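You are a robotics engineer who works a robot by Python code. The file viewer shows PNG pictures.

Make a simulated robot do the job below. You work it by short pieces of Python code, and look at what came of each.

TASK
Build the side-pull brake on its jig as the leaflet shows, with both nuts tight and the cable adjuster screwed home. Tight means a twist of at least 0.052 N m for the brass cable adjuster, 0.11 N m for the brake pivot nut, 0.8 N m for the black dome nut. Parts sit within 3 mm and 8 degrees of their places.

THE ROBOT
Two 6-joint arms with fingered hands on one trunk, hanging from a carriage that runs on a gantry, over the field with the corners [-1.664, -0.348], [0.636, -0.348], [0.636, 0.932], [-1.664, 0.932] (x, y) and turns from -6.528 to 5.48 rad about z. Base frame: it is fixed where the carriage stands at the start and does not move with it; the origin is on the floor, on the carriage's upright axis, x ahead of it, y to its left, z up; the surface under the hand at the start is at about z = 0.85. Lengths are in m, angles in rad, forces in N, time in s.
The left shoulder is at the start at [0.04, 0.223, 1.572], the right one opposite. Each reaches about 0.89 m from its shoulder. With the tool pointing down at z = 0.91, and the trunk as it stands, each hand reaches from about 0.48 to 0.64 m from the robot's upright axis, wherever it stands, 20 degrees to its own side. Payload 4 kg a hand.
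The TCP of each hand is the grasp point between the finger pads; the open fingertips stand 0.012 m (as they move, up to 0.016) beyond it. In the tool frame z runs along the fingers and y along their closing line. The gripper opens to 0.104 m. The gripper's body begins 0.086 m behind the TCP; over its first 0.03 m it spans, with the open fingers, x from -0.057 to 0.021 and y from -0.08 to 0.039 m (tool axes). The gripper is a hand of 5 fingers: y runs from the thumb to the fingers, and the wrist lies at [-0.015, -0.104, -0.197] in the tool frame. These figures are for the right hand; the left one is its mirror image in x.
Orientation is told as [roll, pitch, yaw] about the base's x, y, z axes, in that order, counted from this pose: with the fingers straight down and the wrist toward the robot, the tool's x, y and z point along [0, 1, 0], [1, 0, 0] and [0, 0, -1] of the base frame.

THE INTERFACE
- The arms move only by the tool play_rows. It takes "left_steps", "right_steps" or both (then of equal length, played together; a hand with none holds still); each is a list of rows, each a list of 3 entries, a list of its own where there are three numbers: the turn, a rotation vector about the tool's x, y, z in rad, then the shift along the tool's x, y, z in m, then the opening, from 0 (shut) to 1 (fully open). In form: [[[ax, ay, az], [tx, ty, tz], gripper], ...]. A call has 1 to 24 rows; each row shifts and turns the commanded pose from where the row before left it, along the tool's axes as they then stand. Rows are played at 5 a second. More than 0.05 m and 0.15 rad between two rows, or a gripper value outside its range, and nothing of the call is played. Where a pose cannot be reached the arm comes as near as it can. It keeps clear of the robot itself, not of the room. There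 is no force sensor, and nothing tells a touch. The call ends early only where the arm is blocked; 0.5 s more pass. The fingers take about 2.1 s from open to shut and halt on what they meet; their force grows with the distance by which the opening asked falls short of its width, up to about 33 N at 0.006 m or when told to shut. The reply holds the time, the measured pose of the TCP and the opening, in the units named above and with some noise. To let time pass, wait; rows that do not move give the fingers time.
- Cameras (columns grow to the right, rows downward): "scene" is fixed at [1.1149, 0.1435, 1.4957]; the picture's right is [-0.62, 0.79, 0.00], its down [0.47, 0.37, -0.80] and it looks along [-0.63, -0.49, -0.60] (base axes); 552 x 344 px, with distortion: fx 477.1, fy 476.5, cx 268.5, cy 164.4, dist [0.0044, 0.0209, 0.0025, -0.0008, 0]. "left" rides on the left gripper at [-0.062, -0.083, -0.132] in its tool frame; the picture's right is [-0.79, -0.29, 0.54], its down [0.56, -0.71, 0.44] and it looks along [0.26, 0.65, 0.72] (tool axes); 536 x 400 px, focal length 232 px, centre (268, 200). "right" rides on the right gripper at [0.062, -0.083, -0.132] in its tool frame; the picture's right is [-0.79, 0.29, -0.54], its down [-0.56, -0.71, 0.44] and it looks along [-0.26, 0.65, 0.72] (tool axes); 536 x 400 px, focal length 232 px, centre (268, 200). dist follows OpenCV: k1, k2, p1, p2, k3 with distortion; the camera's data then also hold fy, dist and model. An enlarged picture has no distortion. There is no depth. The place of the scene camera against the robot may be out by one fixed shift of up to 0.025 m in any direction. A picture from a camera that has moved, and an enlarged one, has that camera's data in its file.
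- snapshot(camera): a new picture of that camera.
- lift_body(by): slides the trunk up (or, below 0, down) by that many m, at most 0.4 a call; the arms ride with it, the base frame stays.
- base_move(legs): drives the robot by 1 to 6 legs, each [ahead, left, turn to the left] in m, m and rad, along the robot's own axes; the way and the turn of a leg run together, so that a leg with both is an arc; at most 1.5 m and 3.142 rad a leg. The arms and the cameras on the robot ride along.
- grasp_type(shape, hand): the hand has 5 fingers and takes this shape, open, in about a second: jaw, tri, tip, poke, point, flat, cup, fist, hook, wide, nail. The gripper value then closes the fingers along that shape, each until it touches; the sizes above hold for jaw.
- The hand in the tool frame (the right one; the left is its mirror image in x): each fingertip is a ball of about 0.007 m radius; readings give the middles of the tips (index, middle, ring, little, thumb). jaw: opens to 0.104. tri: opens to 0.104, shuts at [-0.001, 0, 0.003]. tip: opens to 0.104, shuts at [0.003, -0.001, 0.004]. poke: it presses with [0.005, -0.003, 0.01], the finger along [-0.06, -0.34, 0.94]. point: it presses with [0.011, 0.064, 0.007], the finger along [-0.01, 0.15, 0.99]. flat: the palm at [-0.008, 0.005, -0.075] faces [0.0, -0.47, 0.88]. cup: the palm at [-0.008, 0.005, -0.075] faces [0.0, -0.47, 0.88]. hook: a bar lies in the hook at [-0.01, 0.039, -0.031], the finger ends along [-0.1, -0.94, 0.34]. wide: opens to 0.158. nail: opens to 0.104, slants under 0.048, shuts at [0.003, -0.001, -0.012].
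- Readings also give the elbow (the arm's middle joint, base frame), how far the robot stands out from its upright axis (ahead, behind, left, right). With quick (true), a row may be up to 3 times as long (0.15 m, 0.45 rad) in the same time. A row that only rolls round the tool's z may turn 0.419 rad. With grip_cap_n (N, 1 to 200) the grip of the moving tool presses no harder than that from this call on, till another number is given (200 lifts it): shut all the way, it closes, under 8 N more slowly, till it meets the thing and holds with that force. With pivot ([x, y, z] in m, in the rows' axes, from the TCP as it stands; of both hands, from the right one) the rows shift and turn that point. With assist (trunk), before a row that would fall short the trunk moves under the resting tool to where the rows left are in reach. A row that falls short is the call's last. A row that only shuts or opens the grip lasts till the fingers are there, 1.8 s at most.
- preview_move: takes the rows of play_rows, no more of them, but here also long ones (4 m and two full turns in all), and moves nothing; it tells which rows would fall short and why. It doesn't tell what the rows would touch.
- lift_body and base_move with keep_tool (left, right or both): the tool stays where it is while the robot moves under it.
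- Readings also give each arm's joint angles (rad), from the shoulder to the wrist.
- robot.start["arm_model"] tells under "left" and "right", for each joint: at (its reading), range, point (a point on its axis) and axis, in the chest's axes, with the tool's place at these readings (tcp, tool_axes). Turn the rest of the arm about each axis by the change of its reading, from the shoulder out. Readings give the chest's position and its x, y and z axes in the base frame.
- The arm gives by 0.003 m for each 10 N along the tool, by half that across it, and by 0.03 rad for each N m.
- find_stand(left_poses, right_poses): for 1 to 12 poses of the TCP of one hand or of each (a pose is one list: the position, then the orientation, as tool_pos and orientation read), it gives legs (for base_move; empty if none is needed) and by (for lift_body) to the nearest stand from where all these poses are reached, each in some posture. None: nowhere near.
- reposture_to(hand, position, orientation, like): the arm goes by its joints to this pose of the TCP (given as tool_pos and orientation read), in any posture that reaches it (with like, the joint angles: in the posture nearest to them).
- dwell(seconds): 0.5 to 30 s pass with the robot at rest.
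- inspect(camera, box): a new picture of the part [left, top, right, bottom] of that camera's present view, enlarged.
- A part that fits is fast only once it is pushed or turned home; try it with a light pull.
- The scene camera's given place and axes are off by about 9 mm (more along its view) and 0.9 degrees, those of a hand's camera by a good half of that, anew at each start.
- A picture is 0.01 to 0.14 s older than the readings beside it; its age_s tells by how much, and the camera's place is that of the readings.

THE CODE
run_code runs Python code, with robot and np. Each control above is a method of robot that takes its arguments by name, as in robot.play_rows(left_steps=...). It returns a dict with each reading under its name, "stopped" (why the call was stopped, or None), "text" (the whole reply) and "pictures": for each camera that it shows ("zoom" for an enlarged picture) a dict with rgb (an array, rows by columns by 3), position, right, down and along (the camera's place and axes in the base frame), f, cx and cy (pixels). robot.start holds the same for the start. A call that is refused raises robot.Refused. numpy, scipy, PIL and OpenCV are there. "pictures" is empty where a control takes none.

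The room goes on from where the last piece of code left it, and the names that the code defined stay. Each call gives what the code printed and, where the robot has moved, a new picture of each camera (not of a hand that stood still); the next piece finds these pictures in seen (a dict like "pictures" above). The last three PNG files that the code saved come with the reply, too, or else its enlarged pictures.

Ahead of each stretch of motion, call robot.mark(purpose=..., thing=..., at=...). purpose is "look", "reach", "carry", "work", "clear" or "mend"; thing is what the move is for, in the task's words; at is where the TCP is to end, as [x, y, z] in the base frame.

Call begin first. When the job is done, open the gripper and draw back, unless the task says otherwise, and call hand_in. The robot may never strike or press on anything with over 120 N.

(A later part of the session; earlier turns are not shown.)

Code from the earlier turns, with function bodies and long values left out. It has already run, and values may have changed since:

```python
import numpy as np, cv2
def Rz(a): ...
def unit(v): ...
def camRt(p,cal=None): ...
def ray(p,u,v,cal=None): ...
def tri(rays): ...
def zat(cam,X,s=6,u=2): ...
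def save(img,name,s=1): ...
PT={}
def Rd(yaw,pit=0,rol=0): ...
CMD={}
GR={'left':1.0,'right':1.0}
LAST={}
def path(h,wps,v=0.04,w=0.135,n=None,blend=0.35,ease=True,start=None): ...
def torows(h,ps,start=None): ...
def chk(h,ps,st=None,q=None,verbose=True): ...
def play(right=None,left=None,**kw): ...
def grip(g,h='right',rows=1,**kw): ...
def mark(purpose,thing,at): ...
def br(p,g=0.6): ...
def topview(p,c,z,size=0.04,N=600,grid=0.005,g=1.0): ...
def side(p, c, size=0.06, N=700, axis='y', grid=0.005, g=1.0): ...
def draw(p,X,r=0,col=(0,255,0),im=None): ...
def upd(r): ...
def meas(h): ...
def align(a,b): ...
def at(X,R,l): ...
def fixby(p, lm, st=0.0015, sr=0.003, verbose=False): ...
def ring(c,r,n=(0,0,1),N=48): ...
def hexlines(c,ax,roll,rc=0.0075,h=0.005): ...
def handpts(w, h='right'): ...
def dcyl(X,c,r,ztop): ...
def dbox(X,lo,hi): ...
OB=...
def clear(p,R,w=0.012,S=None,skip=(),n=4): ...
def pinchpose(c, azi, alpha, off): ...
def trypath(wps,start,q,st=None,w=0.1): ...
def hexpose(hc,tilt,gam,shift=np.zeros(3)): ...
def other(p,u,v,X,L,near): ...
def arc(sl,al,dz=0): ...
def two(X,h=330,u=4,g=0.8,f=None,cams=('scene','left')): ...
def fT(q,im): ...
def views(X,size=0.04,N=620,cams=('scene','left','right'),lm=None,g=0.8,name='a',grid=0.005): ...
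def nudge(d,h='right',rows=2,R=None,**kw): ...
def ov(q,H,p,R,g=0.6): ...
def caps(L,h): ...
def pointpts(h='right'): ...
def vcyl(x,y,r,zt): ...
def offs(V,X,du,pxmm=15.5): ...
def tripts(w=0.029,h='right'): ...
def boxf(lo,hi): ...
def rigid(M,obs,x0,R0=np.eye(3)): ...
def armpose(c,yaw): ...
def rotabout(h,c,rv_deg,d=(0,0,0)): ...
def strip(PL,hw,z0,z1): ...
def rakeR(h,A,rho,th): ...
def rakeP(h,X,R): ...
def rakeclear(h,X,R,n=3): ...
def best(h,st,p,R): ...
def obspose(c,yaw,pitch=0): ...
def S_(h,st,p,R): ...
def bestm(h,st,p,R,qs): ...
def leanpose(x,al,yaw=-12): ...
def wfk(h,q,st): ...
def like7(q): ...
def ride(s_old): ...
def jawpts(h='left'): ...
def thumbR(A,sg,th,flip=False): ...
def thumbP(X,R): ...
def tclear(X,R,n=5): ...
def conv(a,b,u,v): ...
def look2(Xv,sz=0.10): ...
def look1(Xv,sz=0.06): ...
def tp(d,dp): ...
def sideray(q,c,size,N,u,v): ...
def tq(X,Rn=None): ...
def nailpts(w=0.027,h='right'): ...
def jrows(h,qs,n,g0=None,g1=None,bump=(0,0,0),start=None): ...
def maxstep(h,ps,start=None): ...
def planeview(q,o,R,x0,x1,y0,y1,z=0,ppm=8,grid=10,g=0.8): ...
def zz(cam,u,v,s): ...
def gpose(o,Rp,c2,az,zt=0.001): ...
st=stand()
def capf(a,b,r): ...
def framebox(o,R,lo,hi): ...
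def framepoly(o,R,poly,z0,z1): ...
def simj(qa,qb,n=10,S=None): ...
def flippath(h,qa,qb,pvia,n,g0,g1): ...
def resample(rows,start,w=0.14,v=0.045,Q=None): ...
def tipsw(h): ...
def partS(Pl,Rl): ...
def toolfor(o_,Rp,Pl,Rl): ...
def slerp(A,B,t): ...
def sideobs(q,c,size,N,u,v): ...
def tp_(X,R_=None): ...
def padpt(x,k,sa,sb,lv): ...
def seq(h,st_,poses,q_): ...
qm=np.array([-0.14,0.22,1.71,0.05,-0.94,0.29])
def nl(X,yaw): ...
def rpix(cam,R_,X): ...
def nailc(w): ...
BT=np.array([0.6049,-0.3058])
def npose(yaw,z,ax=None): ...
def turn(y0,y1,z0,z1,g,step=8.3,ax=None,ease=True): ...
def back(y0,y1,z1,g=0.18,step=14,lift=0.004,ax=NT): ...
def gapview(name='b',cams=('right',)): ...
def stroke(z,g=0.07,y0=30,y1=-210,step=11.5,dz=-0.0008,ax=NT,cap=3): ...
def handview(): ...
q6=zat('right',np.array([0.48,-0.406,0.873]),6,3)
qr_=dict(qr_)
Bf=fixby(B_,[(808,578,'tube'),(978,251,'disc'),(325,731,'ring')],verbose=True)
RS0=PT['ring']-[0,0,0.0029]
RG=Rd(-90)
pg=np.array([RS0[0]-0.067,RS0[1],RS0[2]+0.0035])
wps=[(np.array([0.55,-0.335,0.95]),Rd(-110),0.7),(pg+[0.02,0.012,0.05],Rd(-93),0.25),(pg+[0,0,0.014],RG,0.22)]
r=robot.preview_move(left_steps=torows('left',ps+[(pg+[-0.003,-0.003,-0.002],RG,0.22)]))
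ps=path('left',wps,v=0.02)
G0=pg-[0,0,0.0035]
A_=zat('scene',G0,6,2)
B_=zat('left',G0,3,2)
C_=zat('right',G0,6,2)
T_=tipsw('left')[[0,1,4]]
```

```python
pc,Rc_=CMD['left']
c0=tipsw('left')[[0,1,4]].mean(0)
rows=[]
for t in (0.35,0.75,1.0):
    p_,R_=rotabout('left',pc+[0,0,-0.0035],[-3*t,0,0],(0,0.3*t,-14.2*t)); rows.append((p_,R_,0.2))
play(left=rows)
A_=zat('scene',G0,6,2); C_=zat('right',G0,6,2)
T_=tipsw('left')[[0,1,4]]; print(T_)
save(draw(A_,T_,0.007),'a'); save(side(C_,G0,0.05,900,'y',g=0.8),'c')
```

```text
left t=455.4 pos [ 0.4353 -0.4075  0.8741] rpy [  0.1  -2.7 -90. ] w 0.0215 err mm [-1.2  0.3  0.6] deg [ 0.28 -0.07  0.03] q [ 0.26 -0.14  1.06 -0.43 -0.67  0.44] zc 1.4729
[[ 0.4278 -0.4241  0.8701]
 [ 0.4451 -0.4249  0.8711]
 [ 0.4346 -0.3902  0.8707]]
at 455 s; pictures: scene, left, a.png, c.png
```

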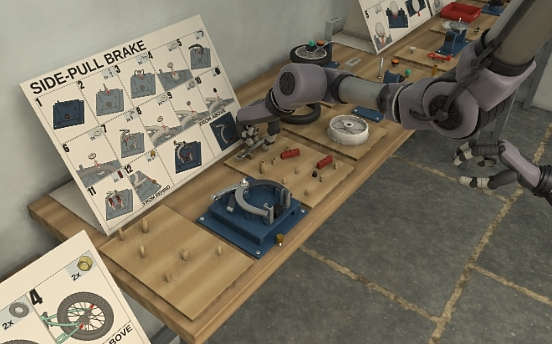

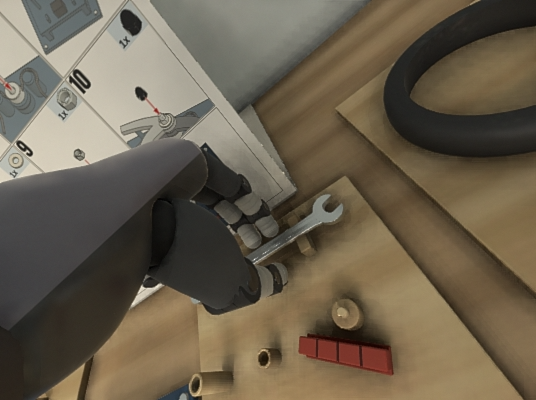

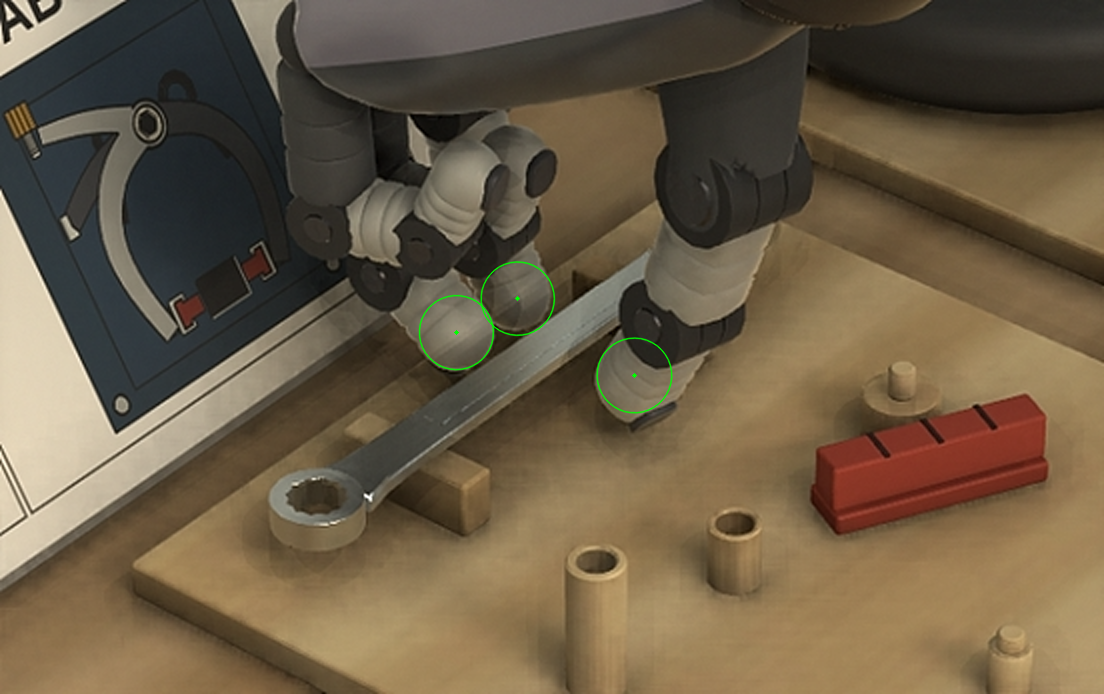

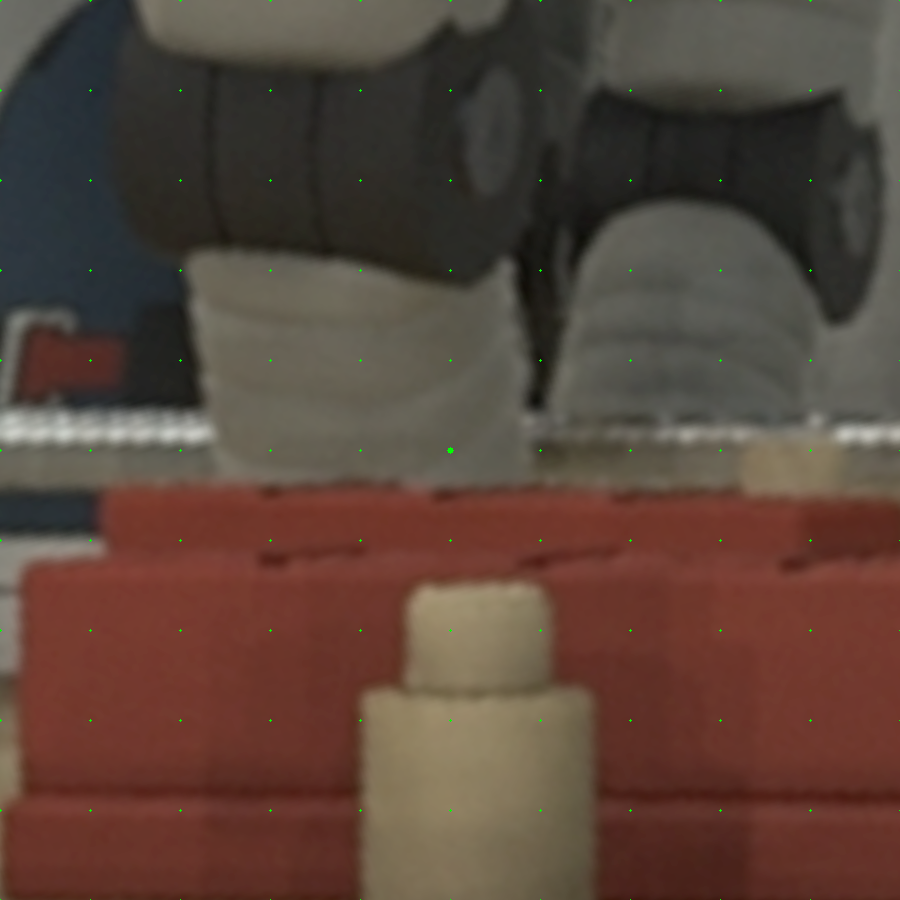

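```python
grip(0,'left',2,grip_cap_n=12); print(LAST['left_width'],LAST['left_fingertips'])
A_=zat('scene',G0,6,2); save(A_['rgb'],'b')
pgrip=(CMD['left'][0].copy(),CMD['left'][1].copy()); mgrip=meas('left')
if LAST['left_width']>0.004:
    pc,Rc_=CMD['left']
    mark('carry','spanner',[0.553,-0.35,0.935])
    play(left=[(pc+np.array(d)*0.001,Rc_,0) for d in ((0,0,3),(1,0.5,11),(4,2,24))])
    X=G0+[0.02,0.002,0.024]
    A_=zat('scene',X,6,2); C_=zat('right',X,4,2)
    save(A_['rgb'],'a'); save(side(C_,X,0.16,1100,'y',g=0.8)[300:800],'c'); print(LAST['left_width'])
```

```text
left t=457.1 pos [ 0.4352 -0.4072  0.874 ] rpy [  0.   -2.7 -90. ] w 0.0063 err mm [-1.3  0.6  0.5] deg [ 0.3  -0.02  0.04] q [ 0.26 -0.14  1.06 -0.43 -0.67  0.44] zc 1.4729
0.0063 [[-0.0052, 0.009, 0.0034], [0.0105, 0.0088, 0.0038], [0.0252, -0.0071, -0.0618], [0.0418, -0.0096, -0.0664], [0.0001, -0.0114, 0.0017]]
left t=458.2 pos [ 0.4394 -0.4055  0.8995] rpy [ -0.   -2.7 -89.9] w 0.0062 err mm [-1.1  0.3  2. ] deg [0.31 0.   0.07] q [ 0.24 -0.15  1.18 -0.38 -0.77  0.37] zc 1.4729
0.0062
at 458 s; pictures: scene, left, b.png, a.png, c.png
```

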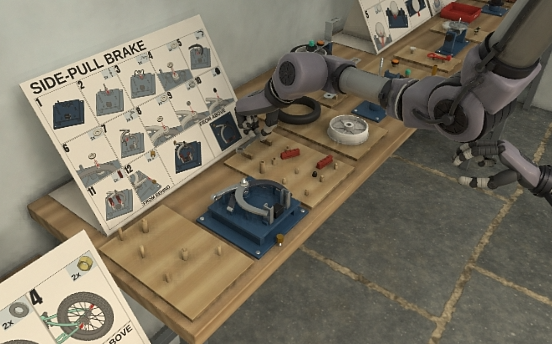

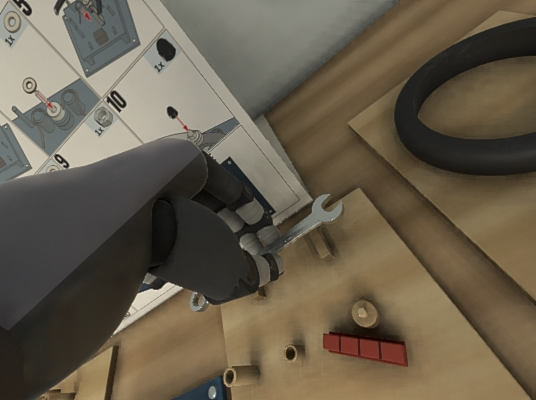

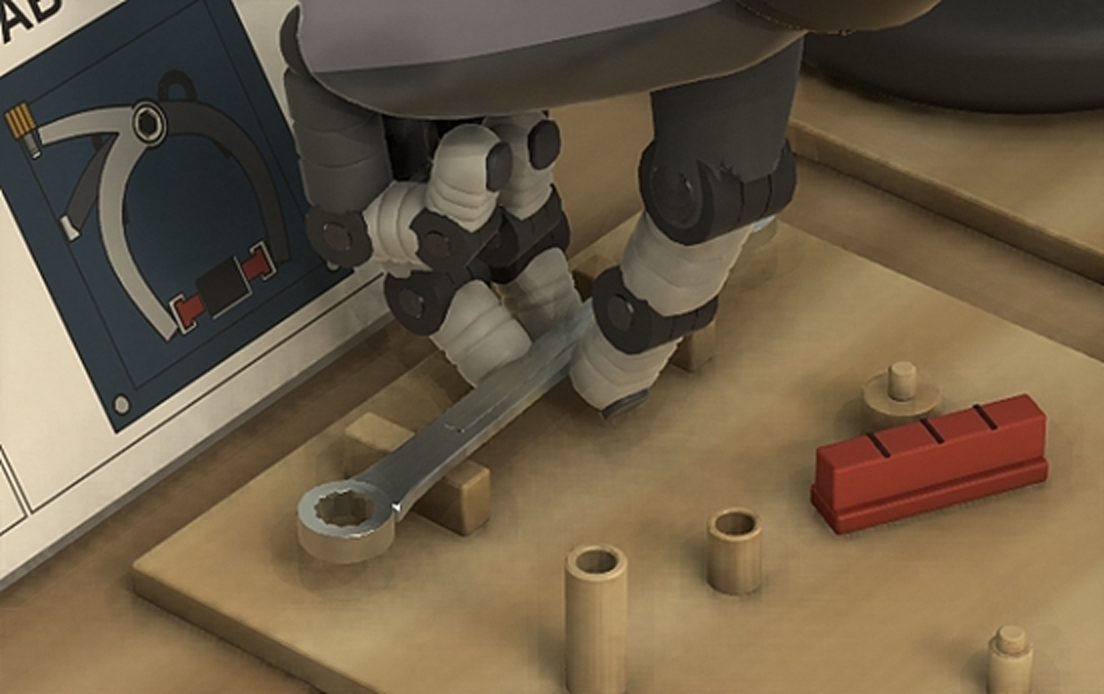

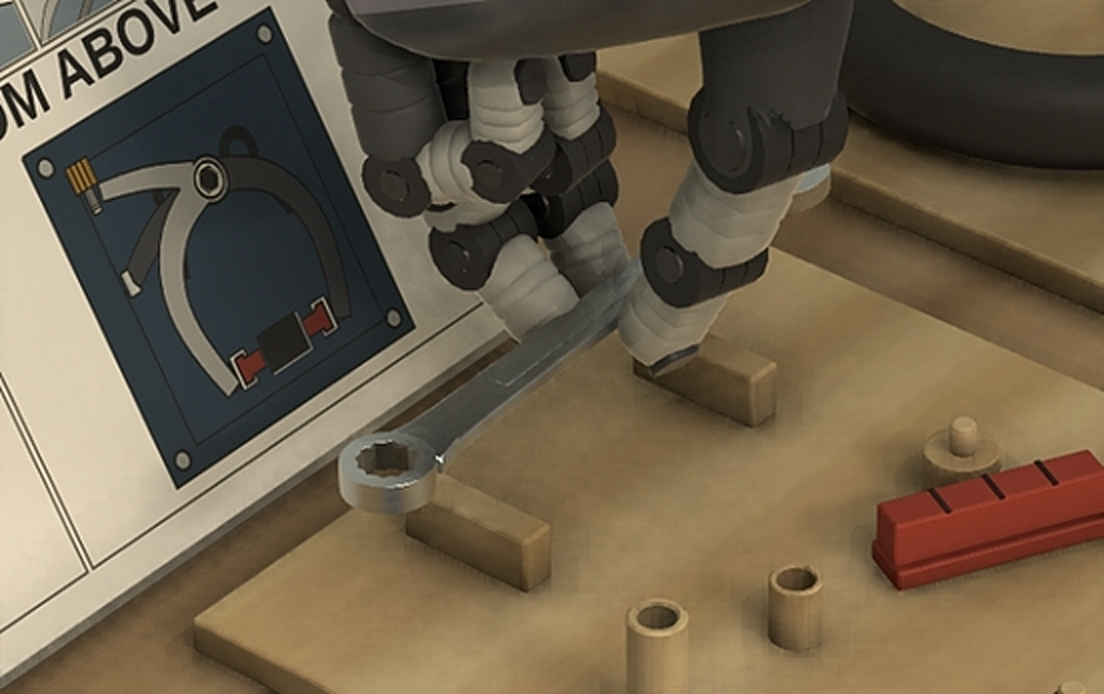

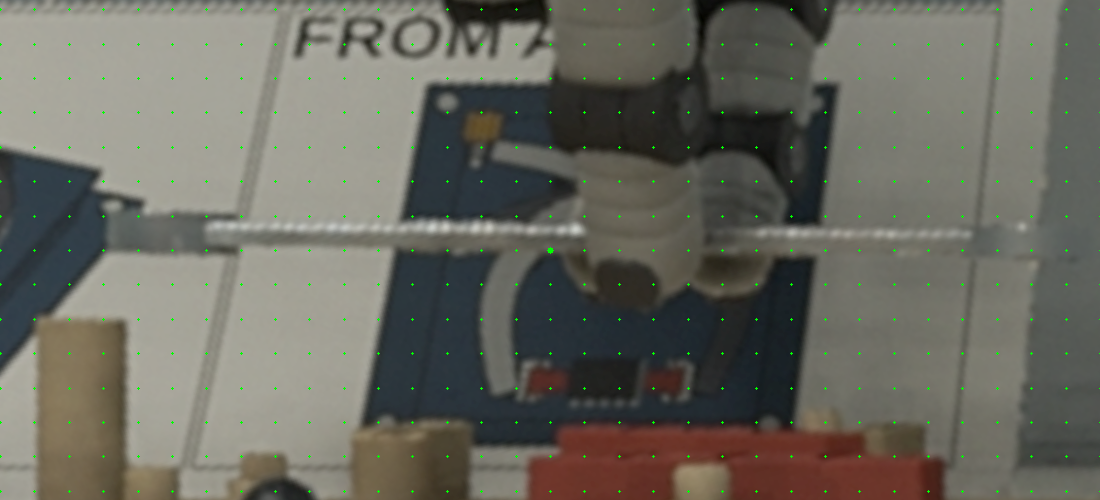

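```python
Xr=X+np.array([-(172/1100-.5)*0.16,0,(.5-513/1100)*0.16]); oc=camRt(C_)[1]
rg,e_=tri([ray(A_,387,458),(oc,unit(Xr-oc))]); print(rg,e_)
p_,R_=meas('left'); RL=R_.T@(rg-[0,0,0.003]-p_); print('ring mid in tool',RL)
gc=p_+R_@np.array([0.002,-0.0016,0.003]); az0=np.degrees(np.arctan2(*(gc-rg)[[1,0]]))%360; print('handle azimuth',az0,np.linalg.norm((gc-rg)[:2]))
B_=zat('left',rg*0.3+gc*0.7,2,2); save(planeview(B_,np.r_[rg[:2],rg[2]-0.001],Rz(np.radians(az0-180)),-140,15,-20,20,ppm=8),'a')
RSP=CMD['left'][1].copy()
def sppose(az,ring,RLv=None):
    R_=Rz(np.radians(az-az0))@RSP; return at(ring,R_,RL if RLv is None else RLv),R_
hv=sppose(220.5,np.r_[BT+[-0.0005,0],0.937])
wps=[(CMD['left'][0]+[0.015,0.008,0.03],RSP,0),(np.array([0.51,-0.365,0.947]),slerp(RSP,hv[1],0.6),0),(*hv,0)]
ps=path('left',wps,v=0.02); chk('left',ps)
SPS=np.array([np.r_[RL+(np.array([0,-0.0016,0.003])-RL)*t,0.009 if t==0 or t>1.7 else 0.005] for t in (0,0.3,0.6,1.4,1.8)])
print([(clear(p_,R_,S=SPS,n=1)[0][:2],clear(p_,R_,S=tripts(0.008,'left'),n=1)[0][:2]) for p_,R_,g_ in ps])
```

```text
[ 0.509  -0.4007  0.8999] [0.0005 0.0005]
ring mid in tool [ 0.0695 -0.0048  0.0023]
handle azimuth 182.7833077263944 0.06760705069388531
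left rows 9 maxerr 0.0000 margin 0.03 maxdq 0.13 min|q6| 0.79 qend [ 0.09 -0.09  1.46 -0.66 -1.12  1.01]
[((29.0, 'blk2'), (32.9, 'blk2')), ((42.7, 'blk2'), (45.0, 'blk1')), ((48.7, 'tube2'), (51.2, 'tube2')), ((47.0, 'tube2'), (45.2, 'tube2')), ((43.4, 'postR'), (44.8, 'tube2')), ((29.2, 'bolt'), (46.6, 'tube2')), ((11.7, 'bolt'), (48.1, 'tube2')), ((1.9, 'bolt'), (47.8, 'plate')), ((0.6, 'bolt'), (46.1, 'plate'))]
at 458 s; pictures: a.png
```

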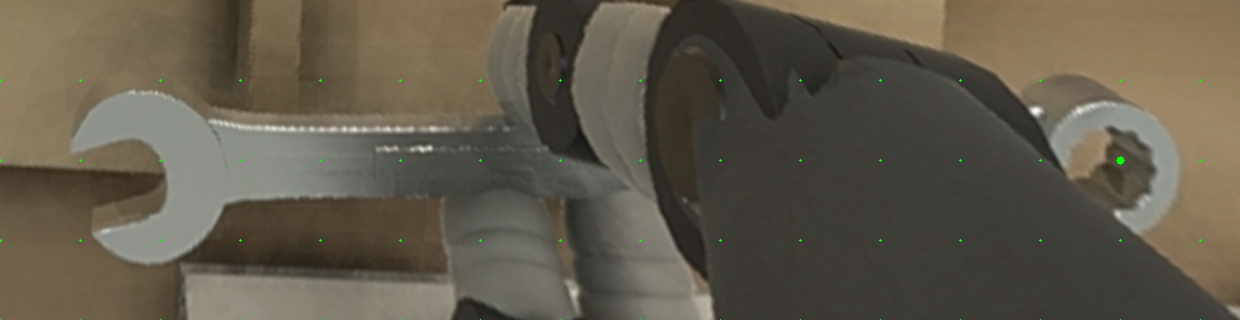

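```python
az0=182.5
play(left=ps)
X=np.r_[BT,0.928]
V=views(X,size=0.04)
save(np.hstack([topview(V[0],np.r_[BT,0],0.9215,0.03,600,g=0.7),topview(V[1],np.r_[BT,0],0.9215,0.03,600,g=0.7)]),'b')
```

```text
left t=460.4 pos [ 0.5529 -0.3511  0.9433] rpy [  0.2  -2.8 -52.3] w 0.0062 err mm [0.6 0.9 3.7] deg [ 0.34 -0.03 -0.03] q [ 0.09 -0.09  1.47 -0.66 -1.14  1.  ] zc 1.4729
at 460 s; pictures: scene, left, a.png, b.png
```

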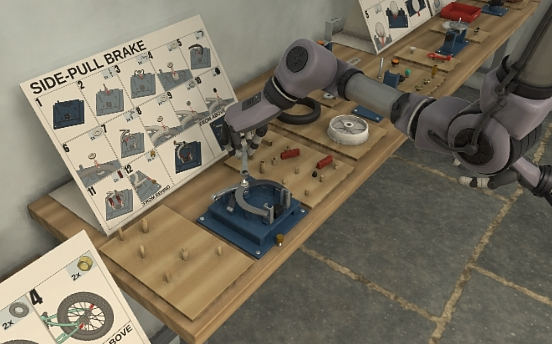

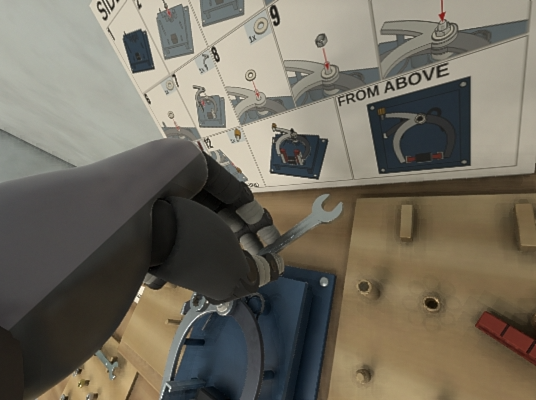

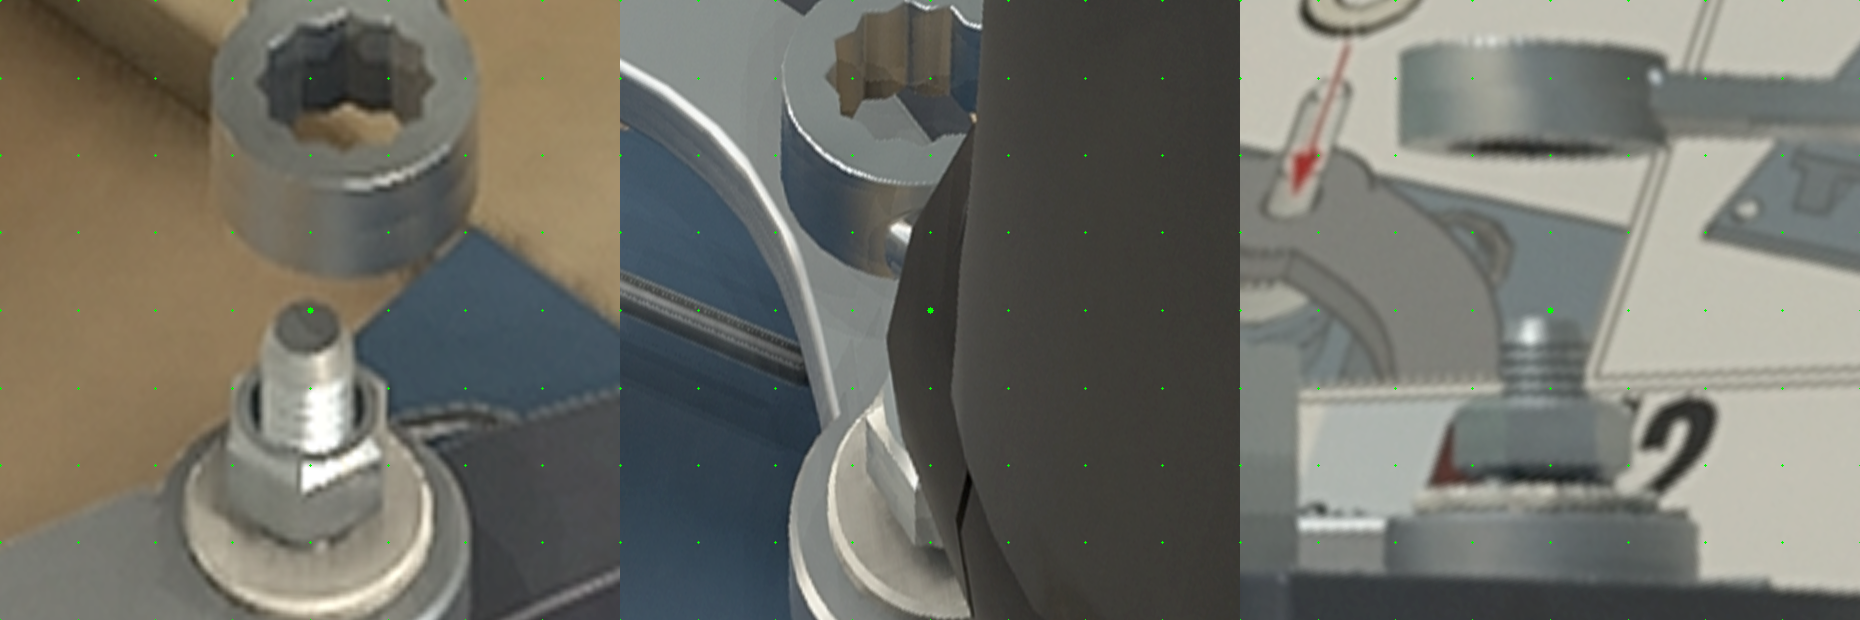

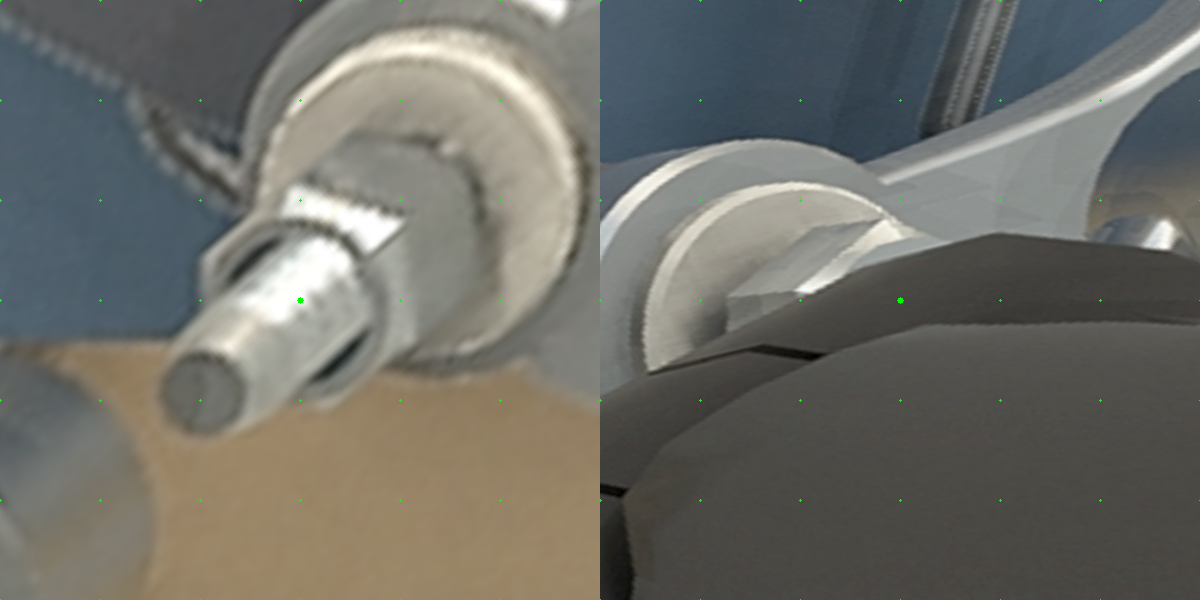

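```python
rc=np.r_[BT+[-0.001,0.0023],0.9415]
rows=[]
for t,dz in ((0.6,-3),(1,-7),(1,-11),(1,-13.8)):
    p_,R_=rotabout('left',rc,np.array([-0.65*1.7,0.76*1.7,-1.2])*t,(1.0*t,-1.6*t,dz)); rows.append((p_,R_,0))
play(left=rows)
X=np.r_[BT,0.923]
V=views(X,size=0.03,cams=('scene','right'),N=800)
```

```text
left t=461.5 pos [ 0.5519 -0.3519  0.9297] rpy [ -1.5  -3.3 -53.1] w 0.0062 err mm [-0.3  0.6  1.9] deg [-0.   -0.26  0.26] q [ 0.07 -0.08  1.45 -0.64 -1.07  1.02] zc 1.4729
at 462 s; pictures: scene, left, a.png
```

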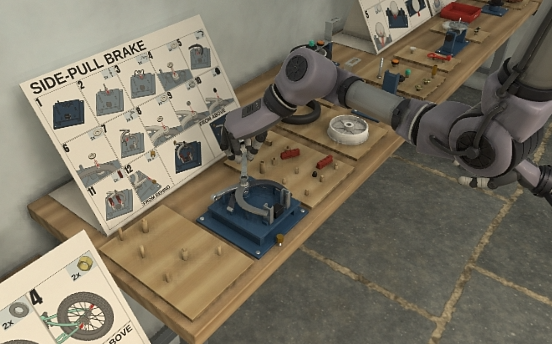

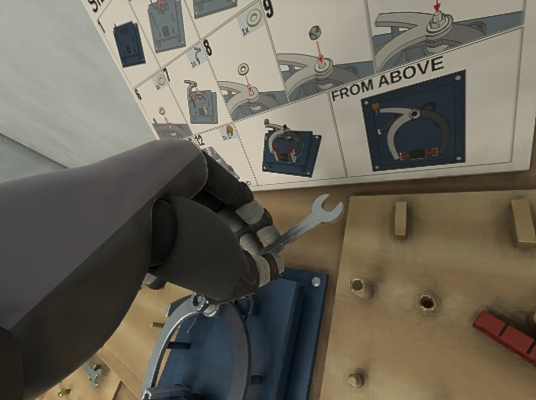

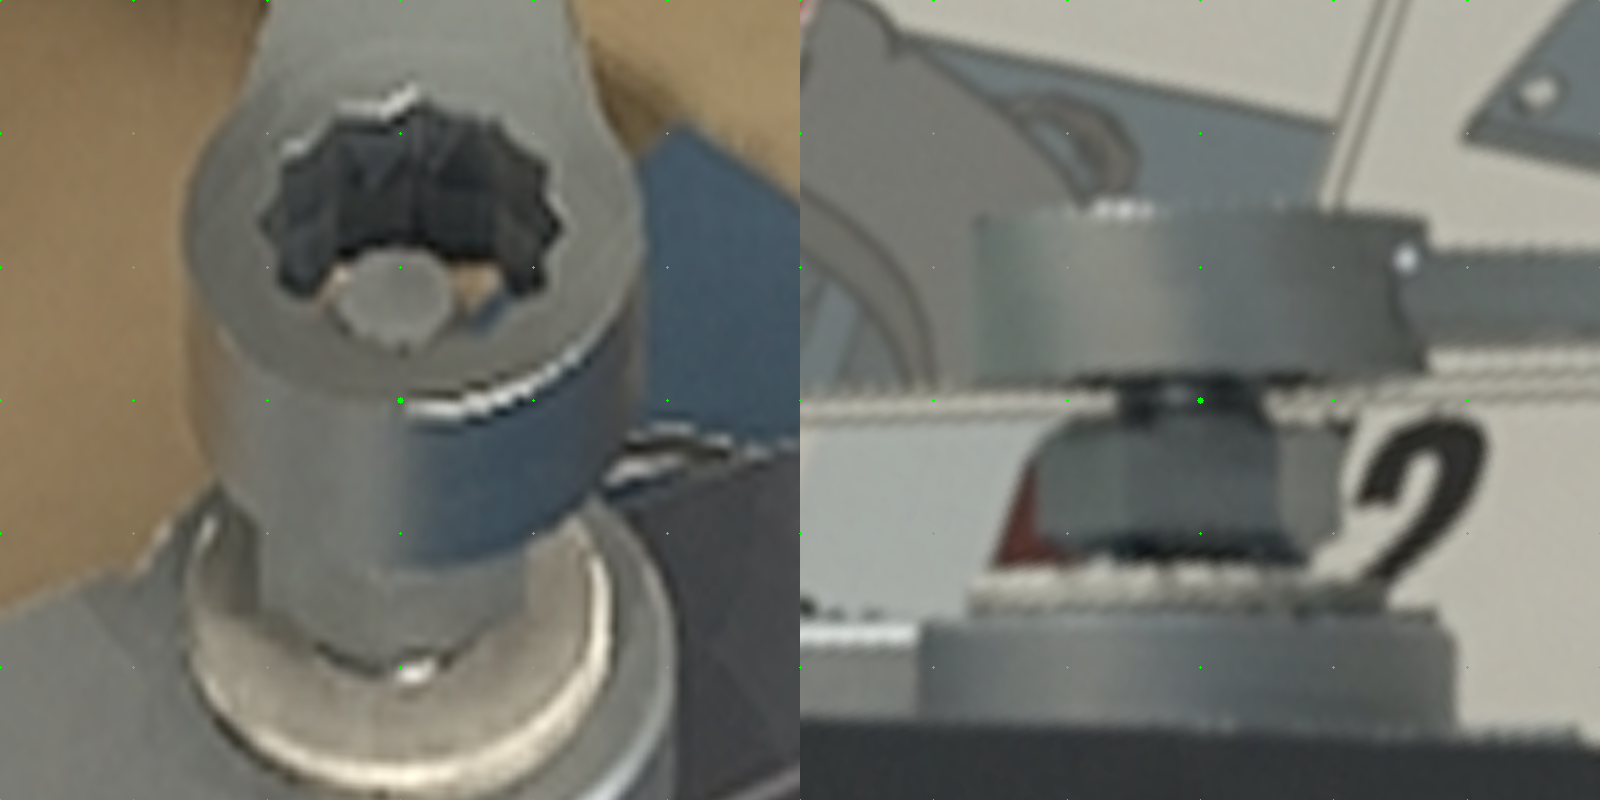

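```python
rc=np.r_[BT,0.926]
rows=[]
for t,dz in ((1,-0.5),(1,-1.7),(1,-3.0)):
    p_,R_=rotabout('left',rc,np.array([0,0,-0.8])*t,(0.8*t,-0.4*t,dz)); rows.append((p_,R_,0))
play(left=rows)
V=views(X,size=0.03,cams=('scene','right'),N=800)
```

```text
left t=462.4 pos [ 0.5516 -0.352   0.927 ] rpy [ -1.6  -3.2 -54.1] w 0.0062 err mm [-0.8  0.2  2.1] deg [-0.02 -0.19  0.11] q [ 0.07 -0.07  1.44 -0.64 -1.05  1.01] zc 1.4729
at 462 s; pictures: scene, left, a.png
```

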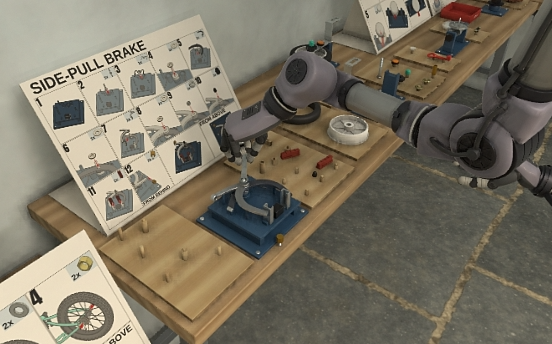

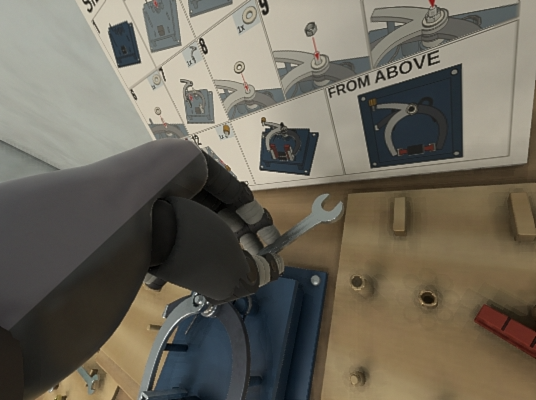

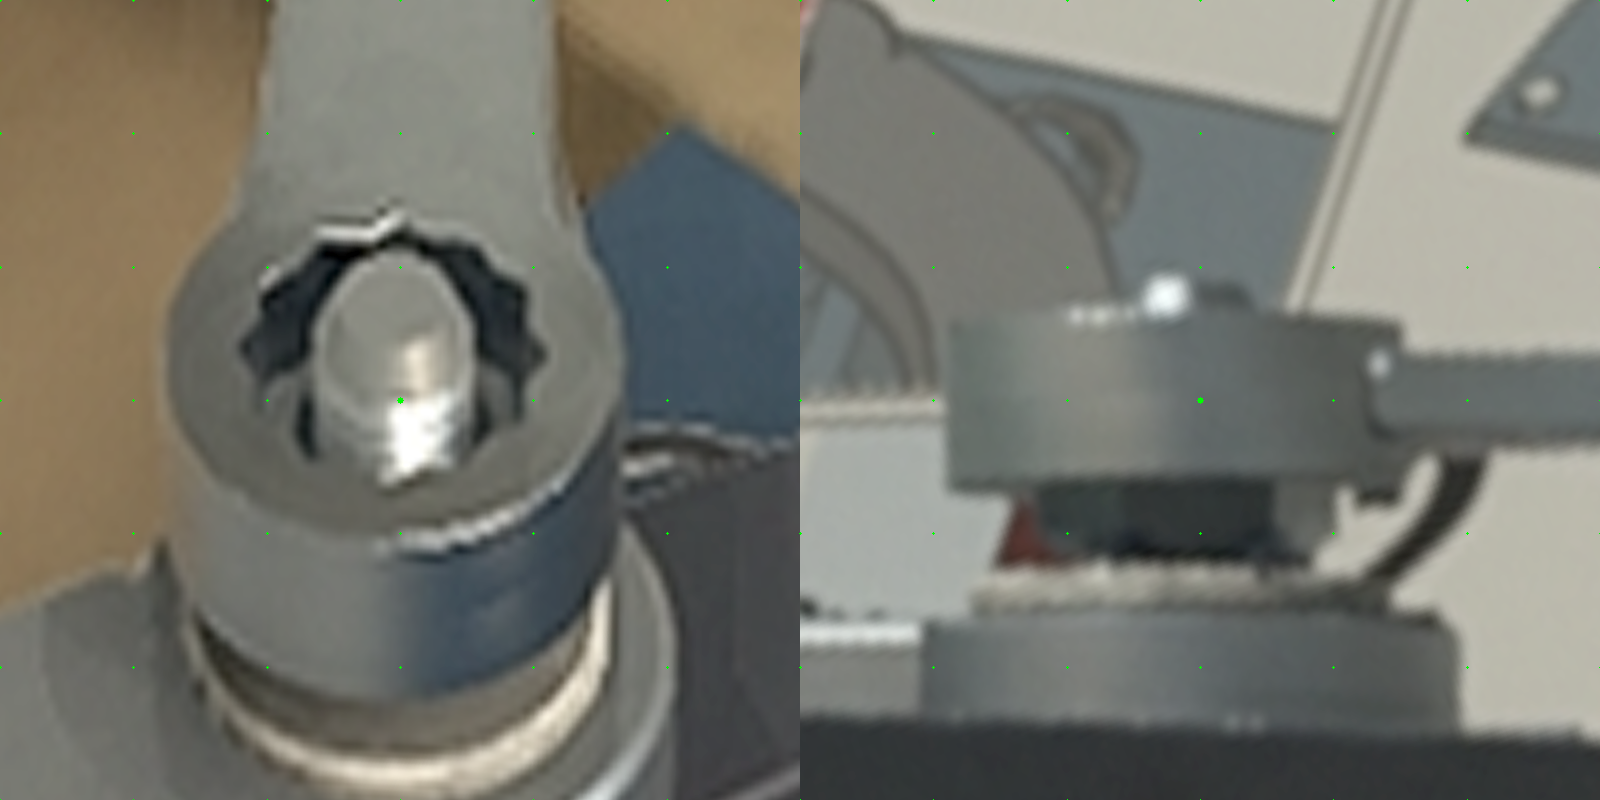

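```python
nudge([-0.3,-0.2,-2.2],'left')
SP0=(CMD['left'][0].copy(),CMD['left'][1].copy()); AXc=np.r_[BT+[-0.0003,0.0003],0.92]
def sprot(a,dz=0):
    Q=Rz(np.radians(-a)); return AXc+Q@(SP0[0]-AXc)+[0,0,dz*0.001],Q@SP0[1]
def spview(name='a'):
    A_=zat('scene',np.r_[BT,0.92]+[-0.02,-0.015,0],6,2); C_=zat('right',np.r_[BT,0.92],6,2)
    save(np.hstack([topview(A_,np.r_[BT,0]+[-0.02,-0.01,0],0.9225,0.07,800,g=0.7),side(C_,np.r_[BT,0.922],0.03,800,'v',g=0.8)]),name); return A_
spview('b')
mark('work','brake pivot nut',sprot(40)[0])
play(left=[(*sprot(a),0) for a in (2,6,11,15)])
spview('a'); print(LAST['left_width'],LAST['left_fingertips'])
```

```text
left t=463.2 pos [ 0.5518 -0.3526  0.9241] rpy [ -1.5  -3.3 -54.1] w 0.0044 err mm [-0.3 -0.2  1.5] deg [-0.08 -0.24  0.13] q [ 0.07 -0.07  1.43 -0.64 -1.04  1.02] zc 1.4729
left t=464.6 pos [ 0.5419 -0.3364  0.9233] rpy [ -1.5  -3.1 -69. ] w 0.0001 err mm [0.2 0.8 0.7] deg [ 0.09 -0.13  0.16] q [-0.01 -0.05  1.55 -0.46 -0.96  0.71] zc 1.4729
0.0001 [[-0.0056, 0.0036, 0.0042], [0.0102, 0.0011, 0.0029], [0.0265, -0.0069, -0.0626], [0.0423, -0.0094, -0.0682], [0.0004, -0.0033, 0.0023]]
at 465 s; pictures: scene, left, b.png, a.png
```

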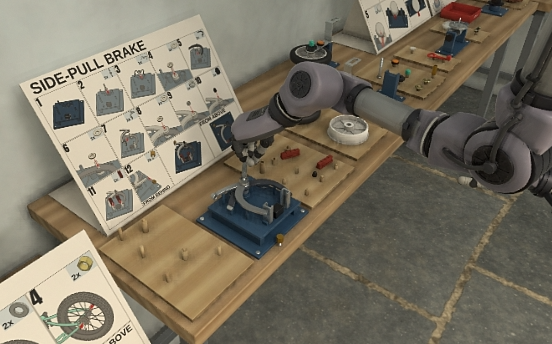

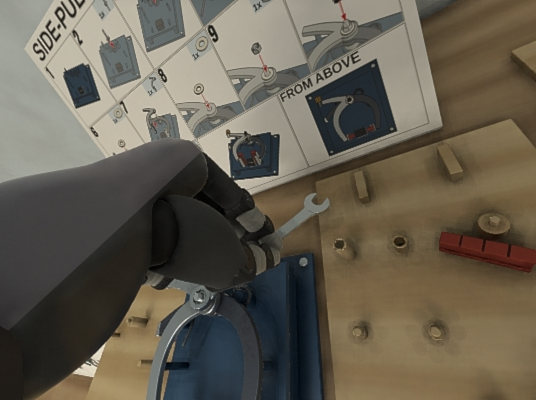

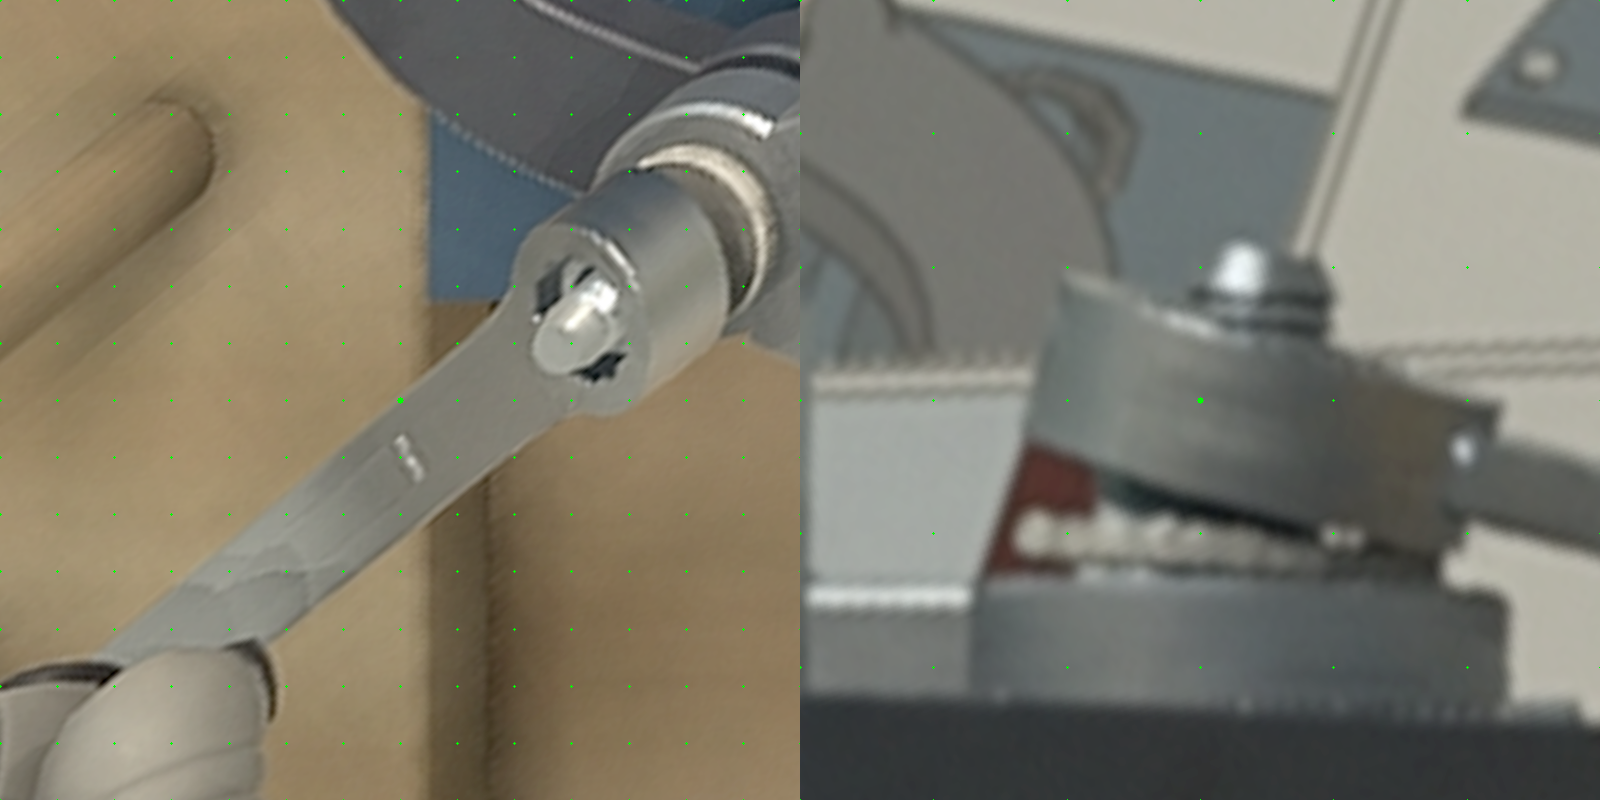

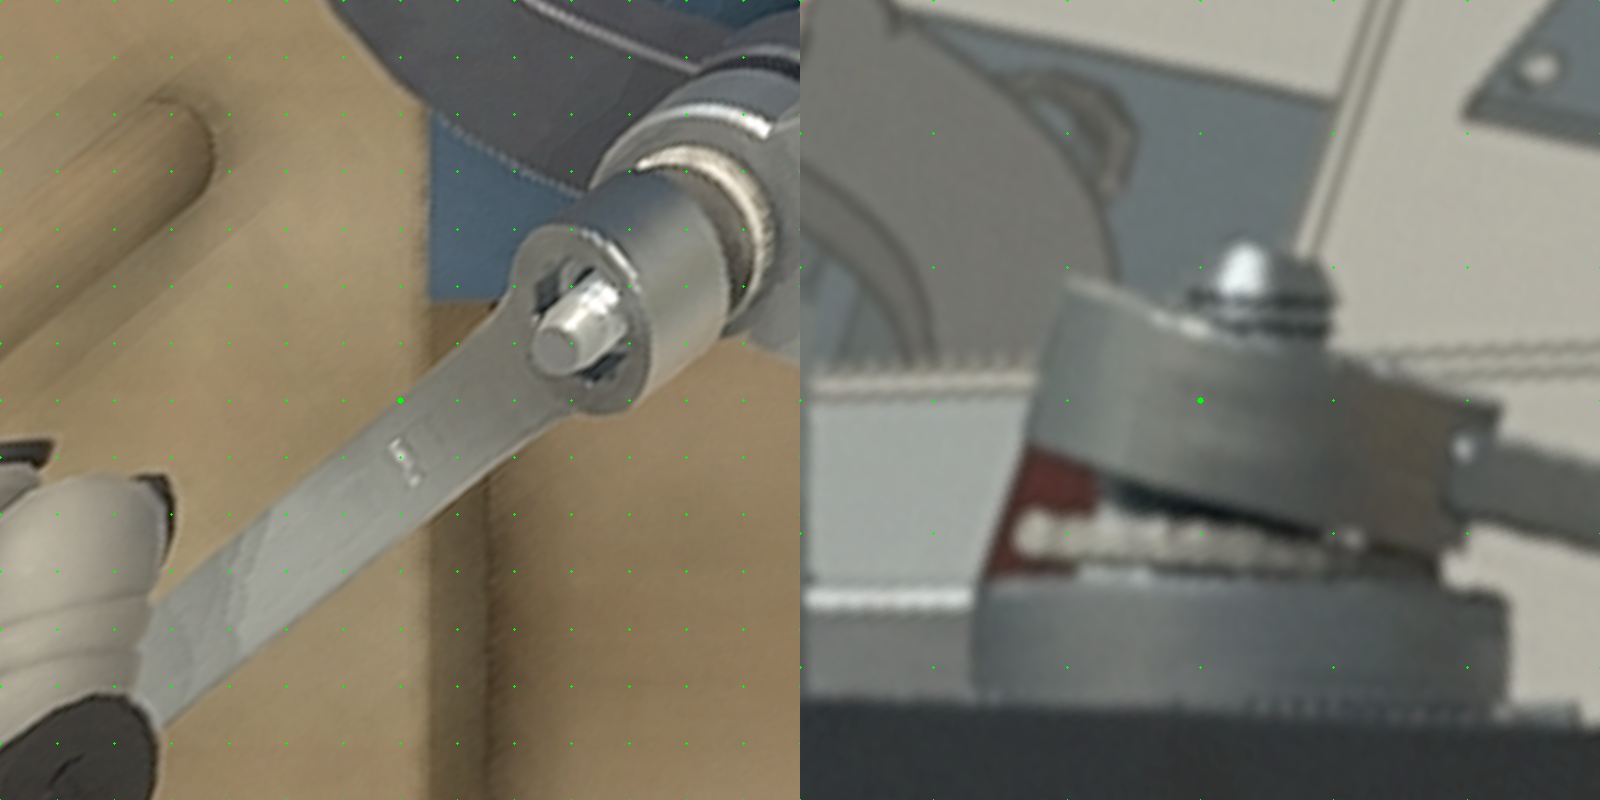

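```python
Xs=np.r_[BT,0.905]+[-0.05,-0.04,0]
A_=zat('scene',Xs,6,2); C_=zat('right',Xs,5,2); B_=zat('left',Xs,2,2)
save(br(A_,0.8),'a'); save(br(B_,0.8),'b'); save(side(C_,Xs,0.16,1100,'v',g=0.8)[250:850],'c')
```

```text
at 465 s; pictures: a.png, b.png, c.png
```

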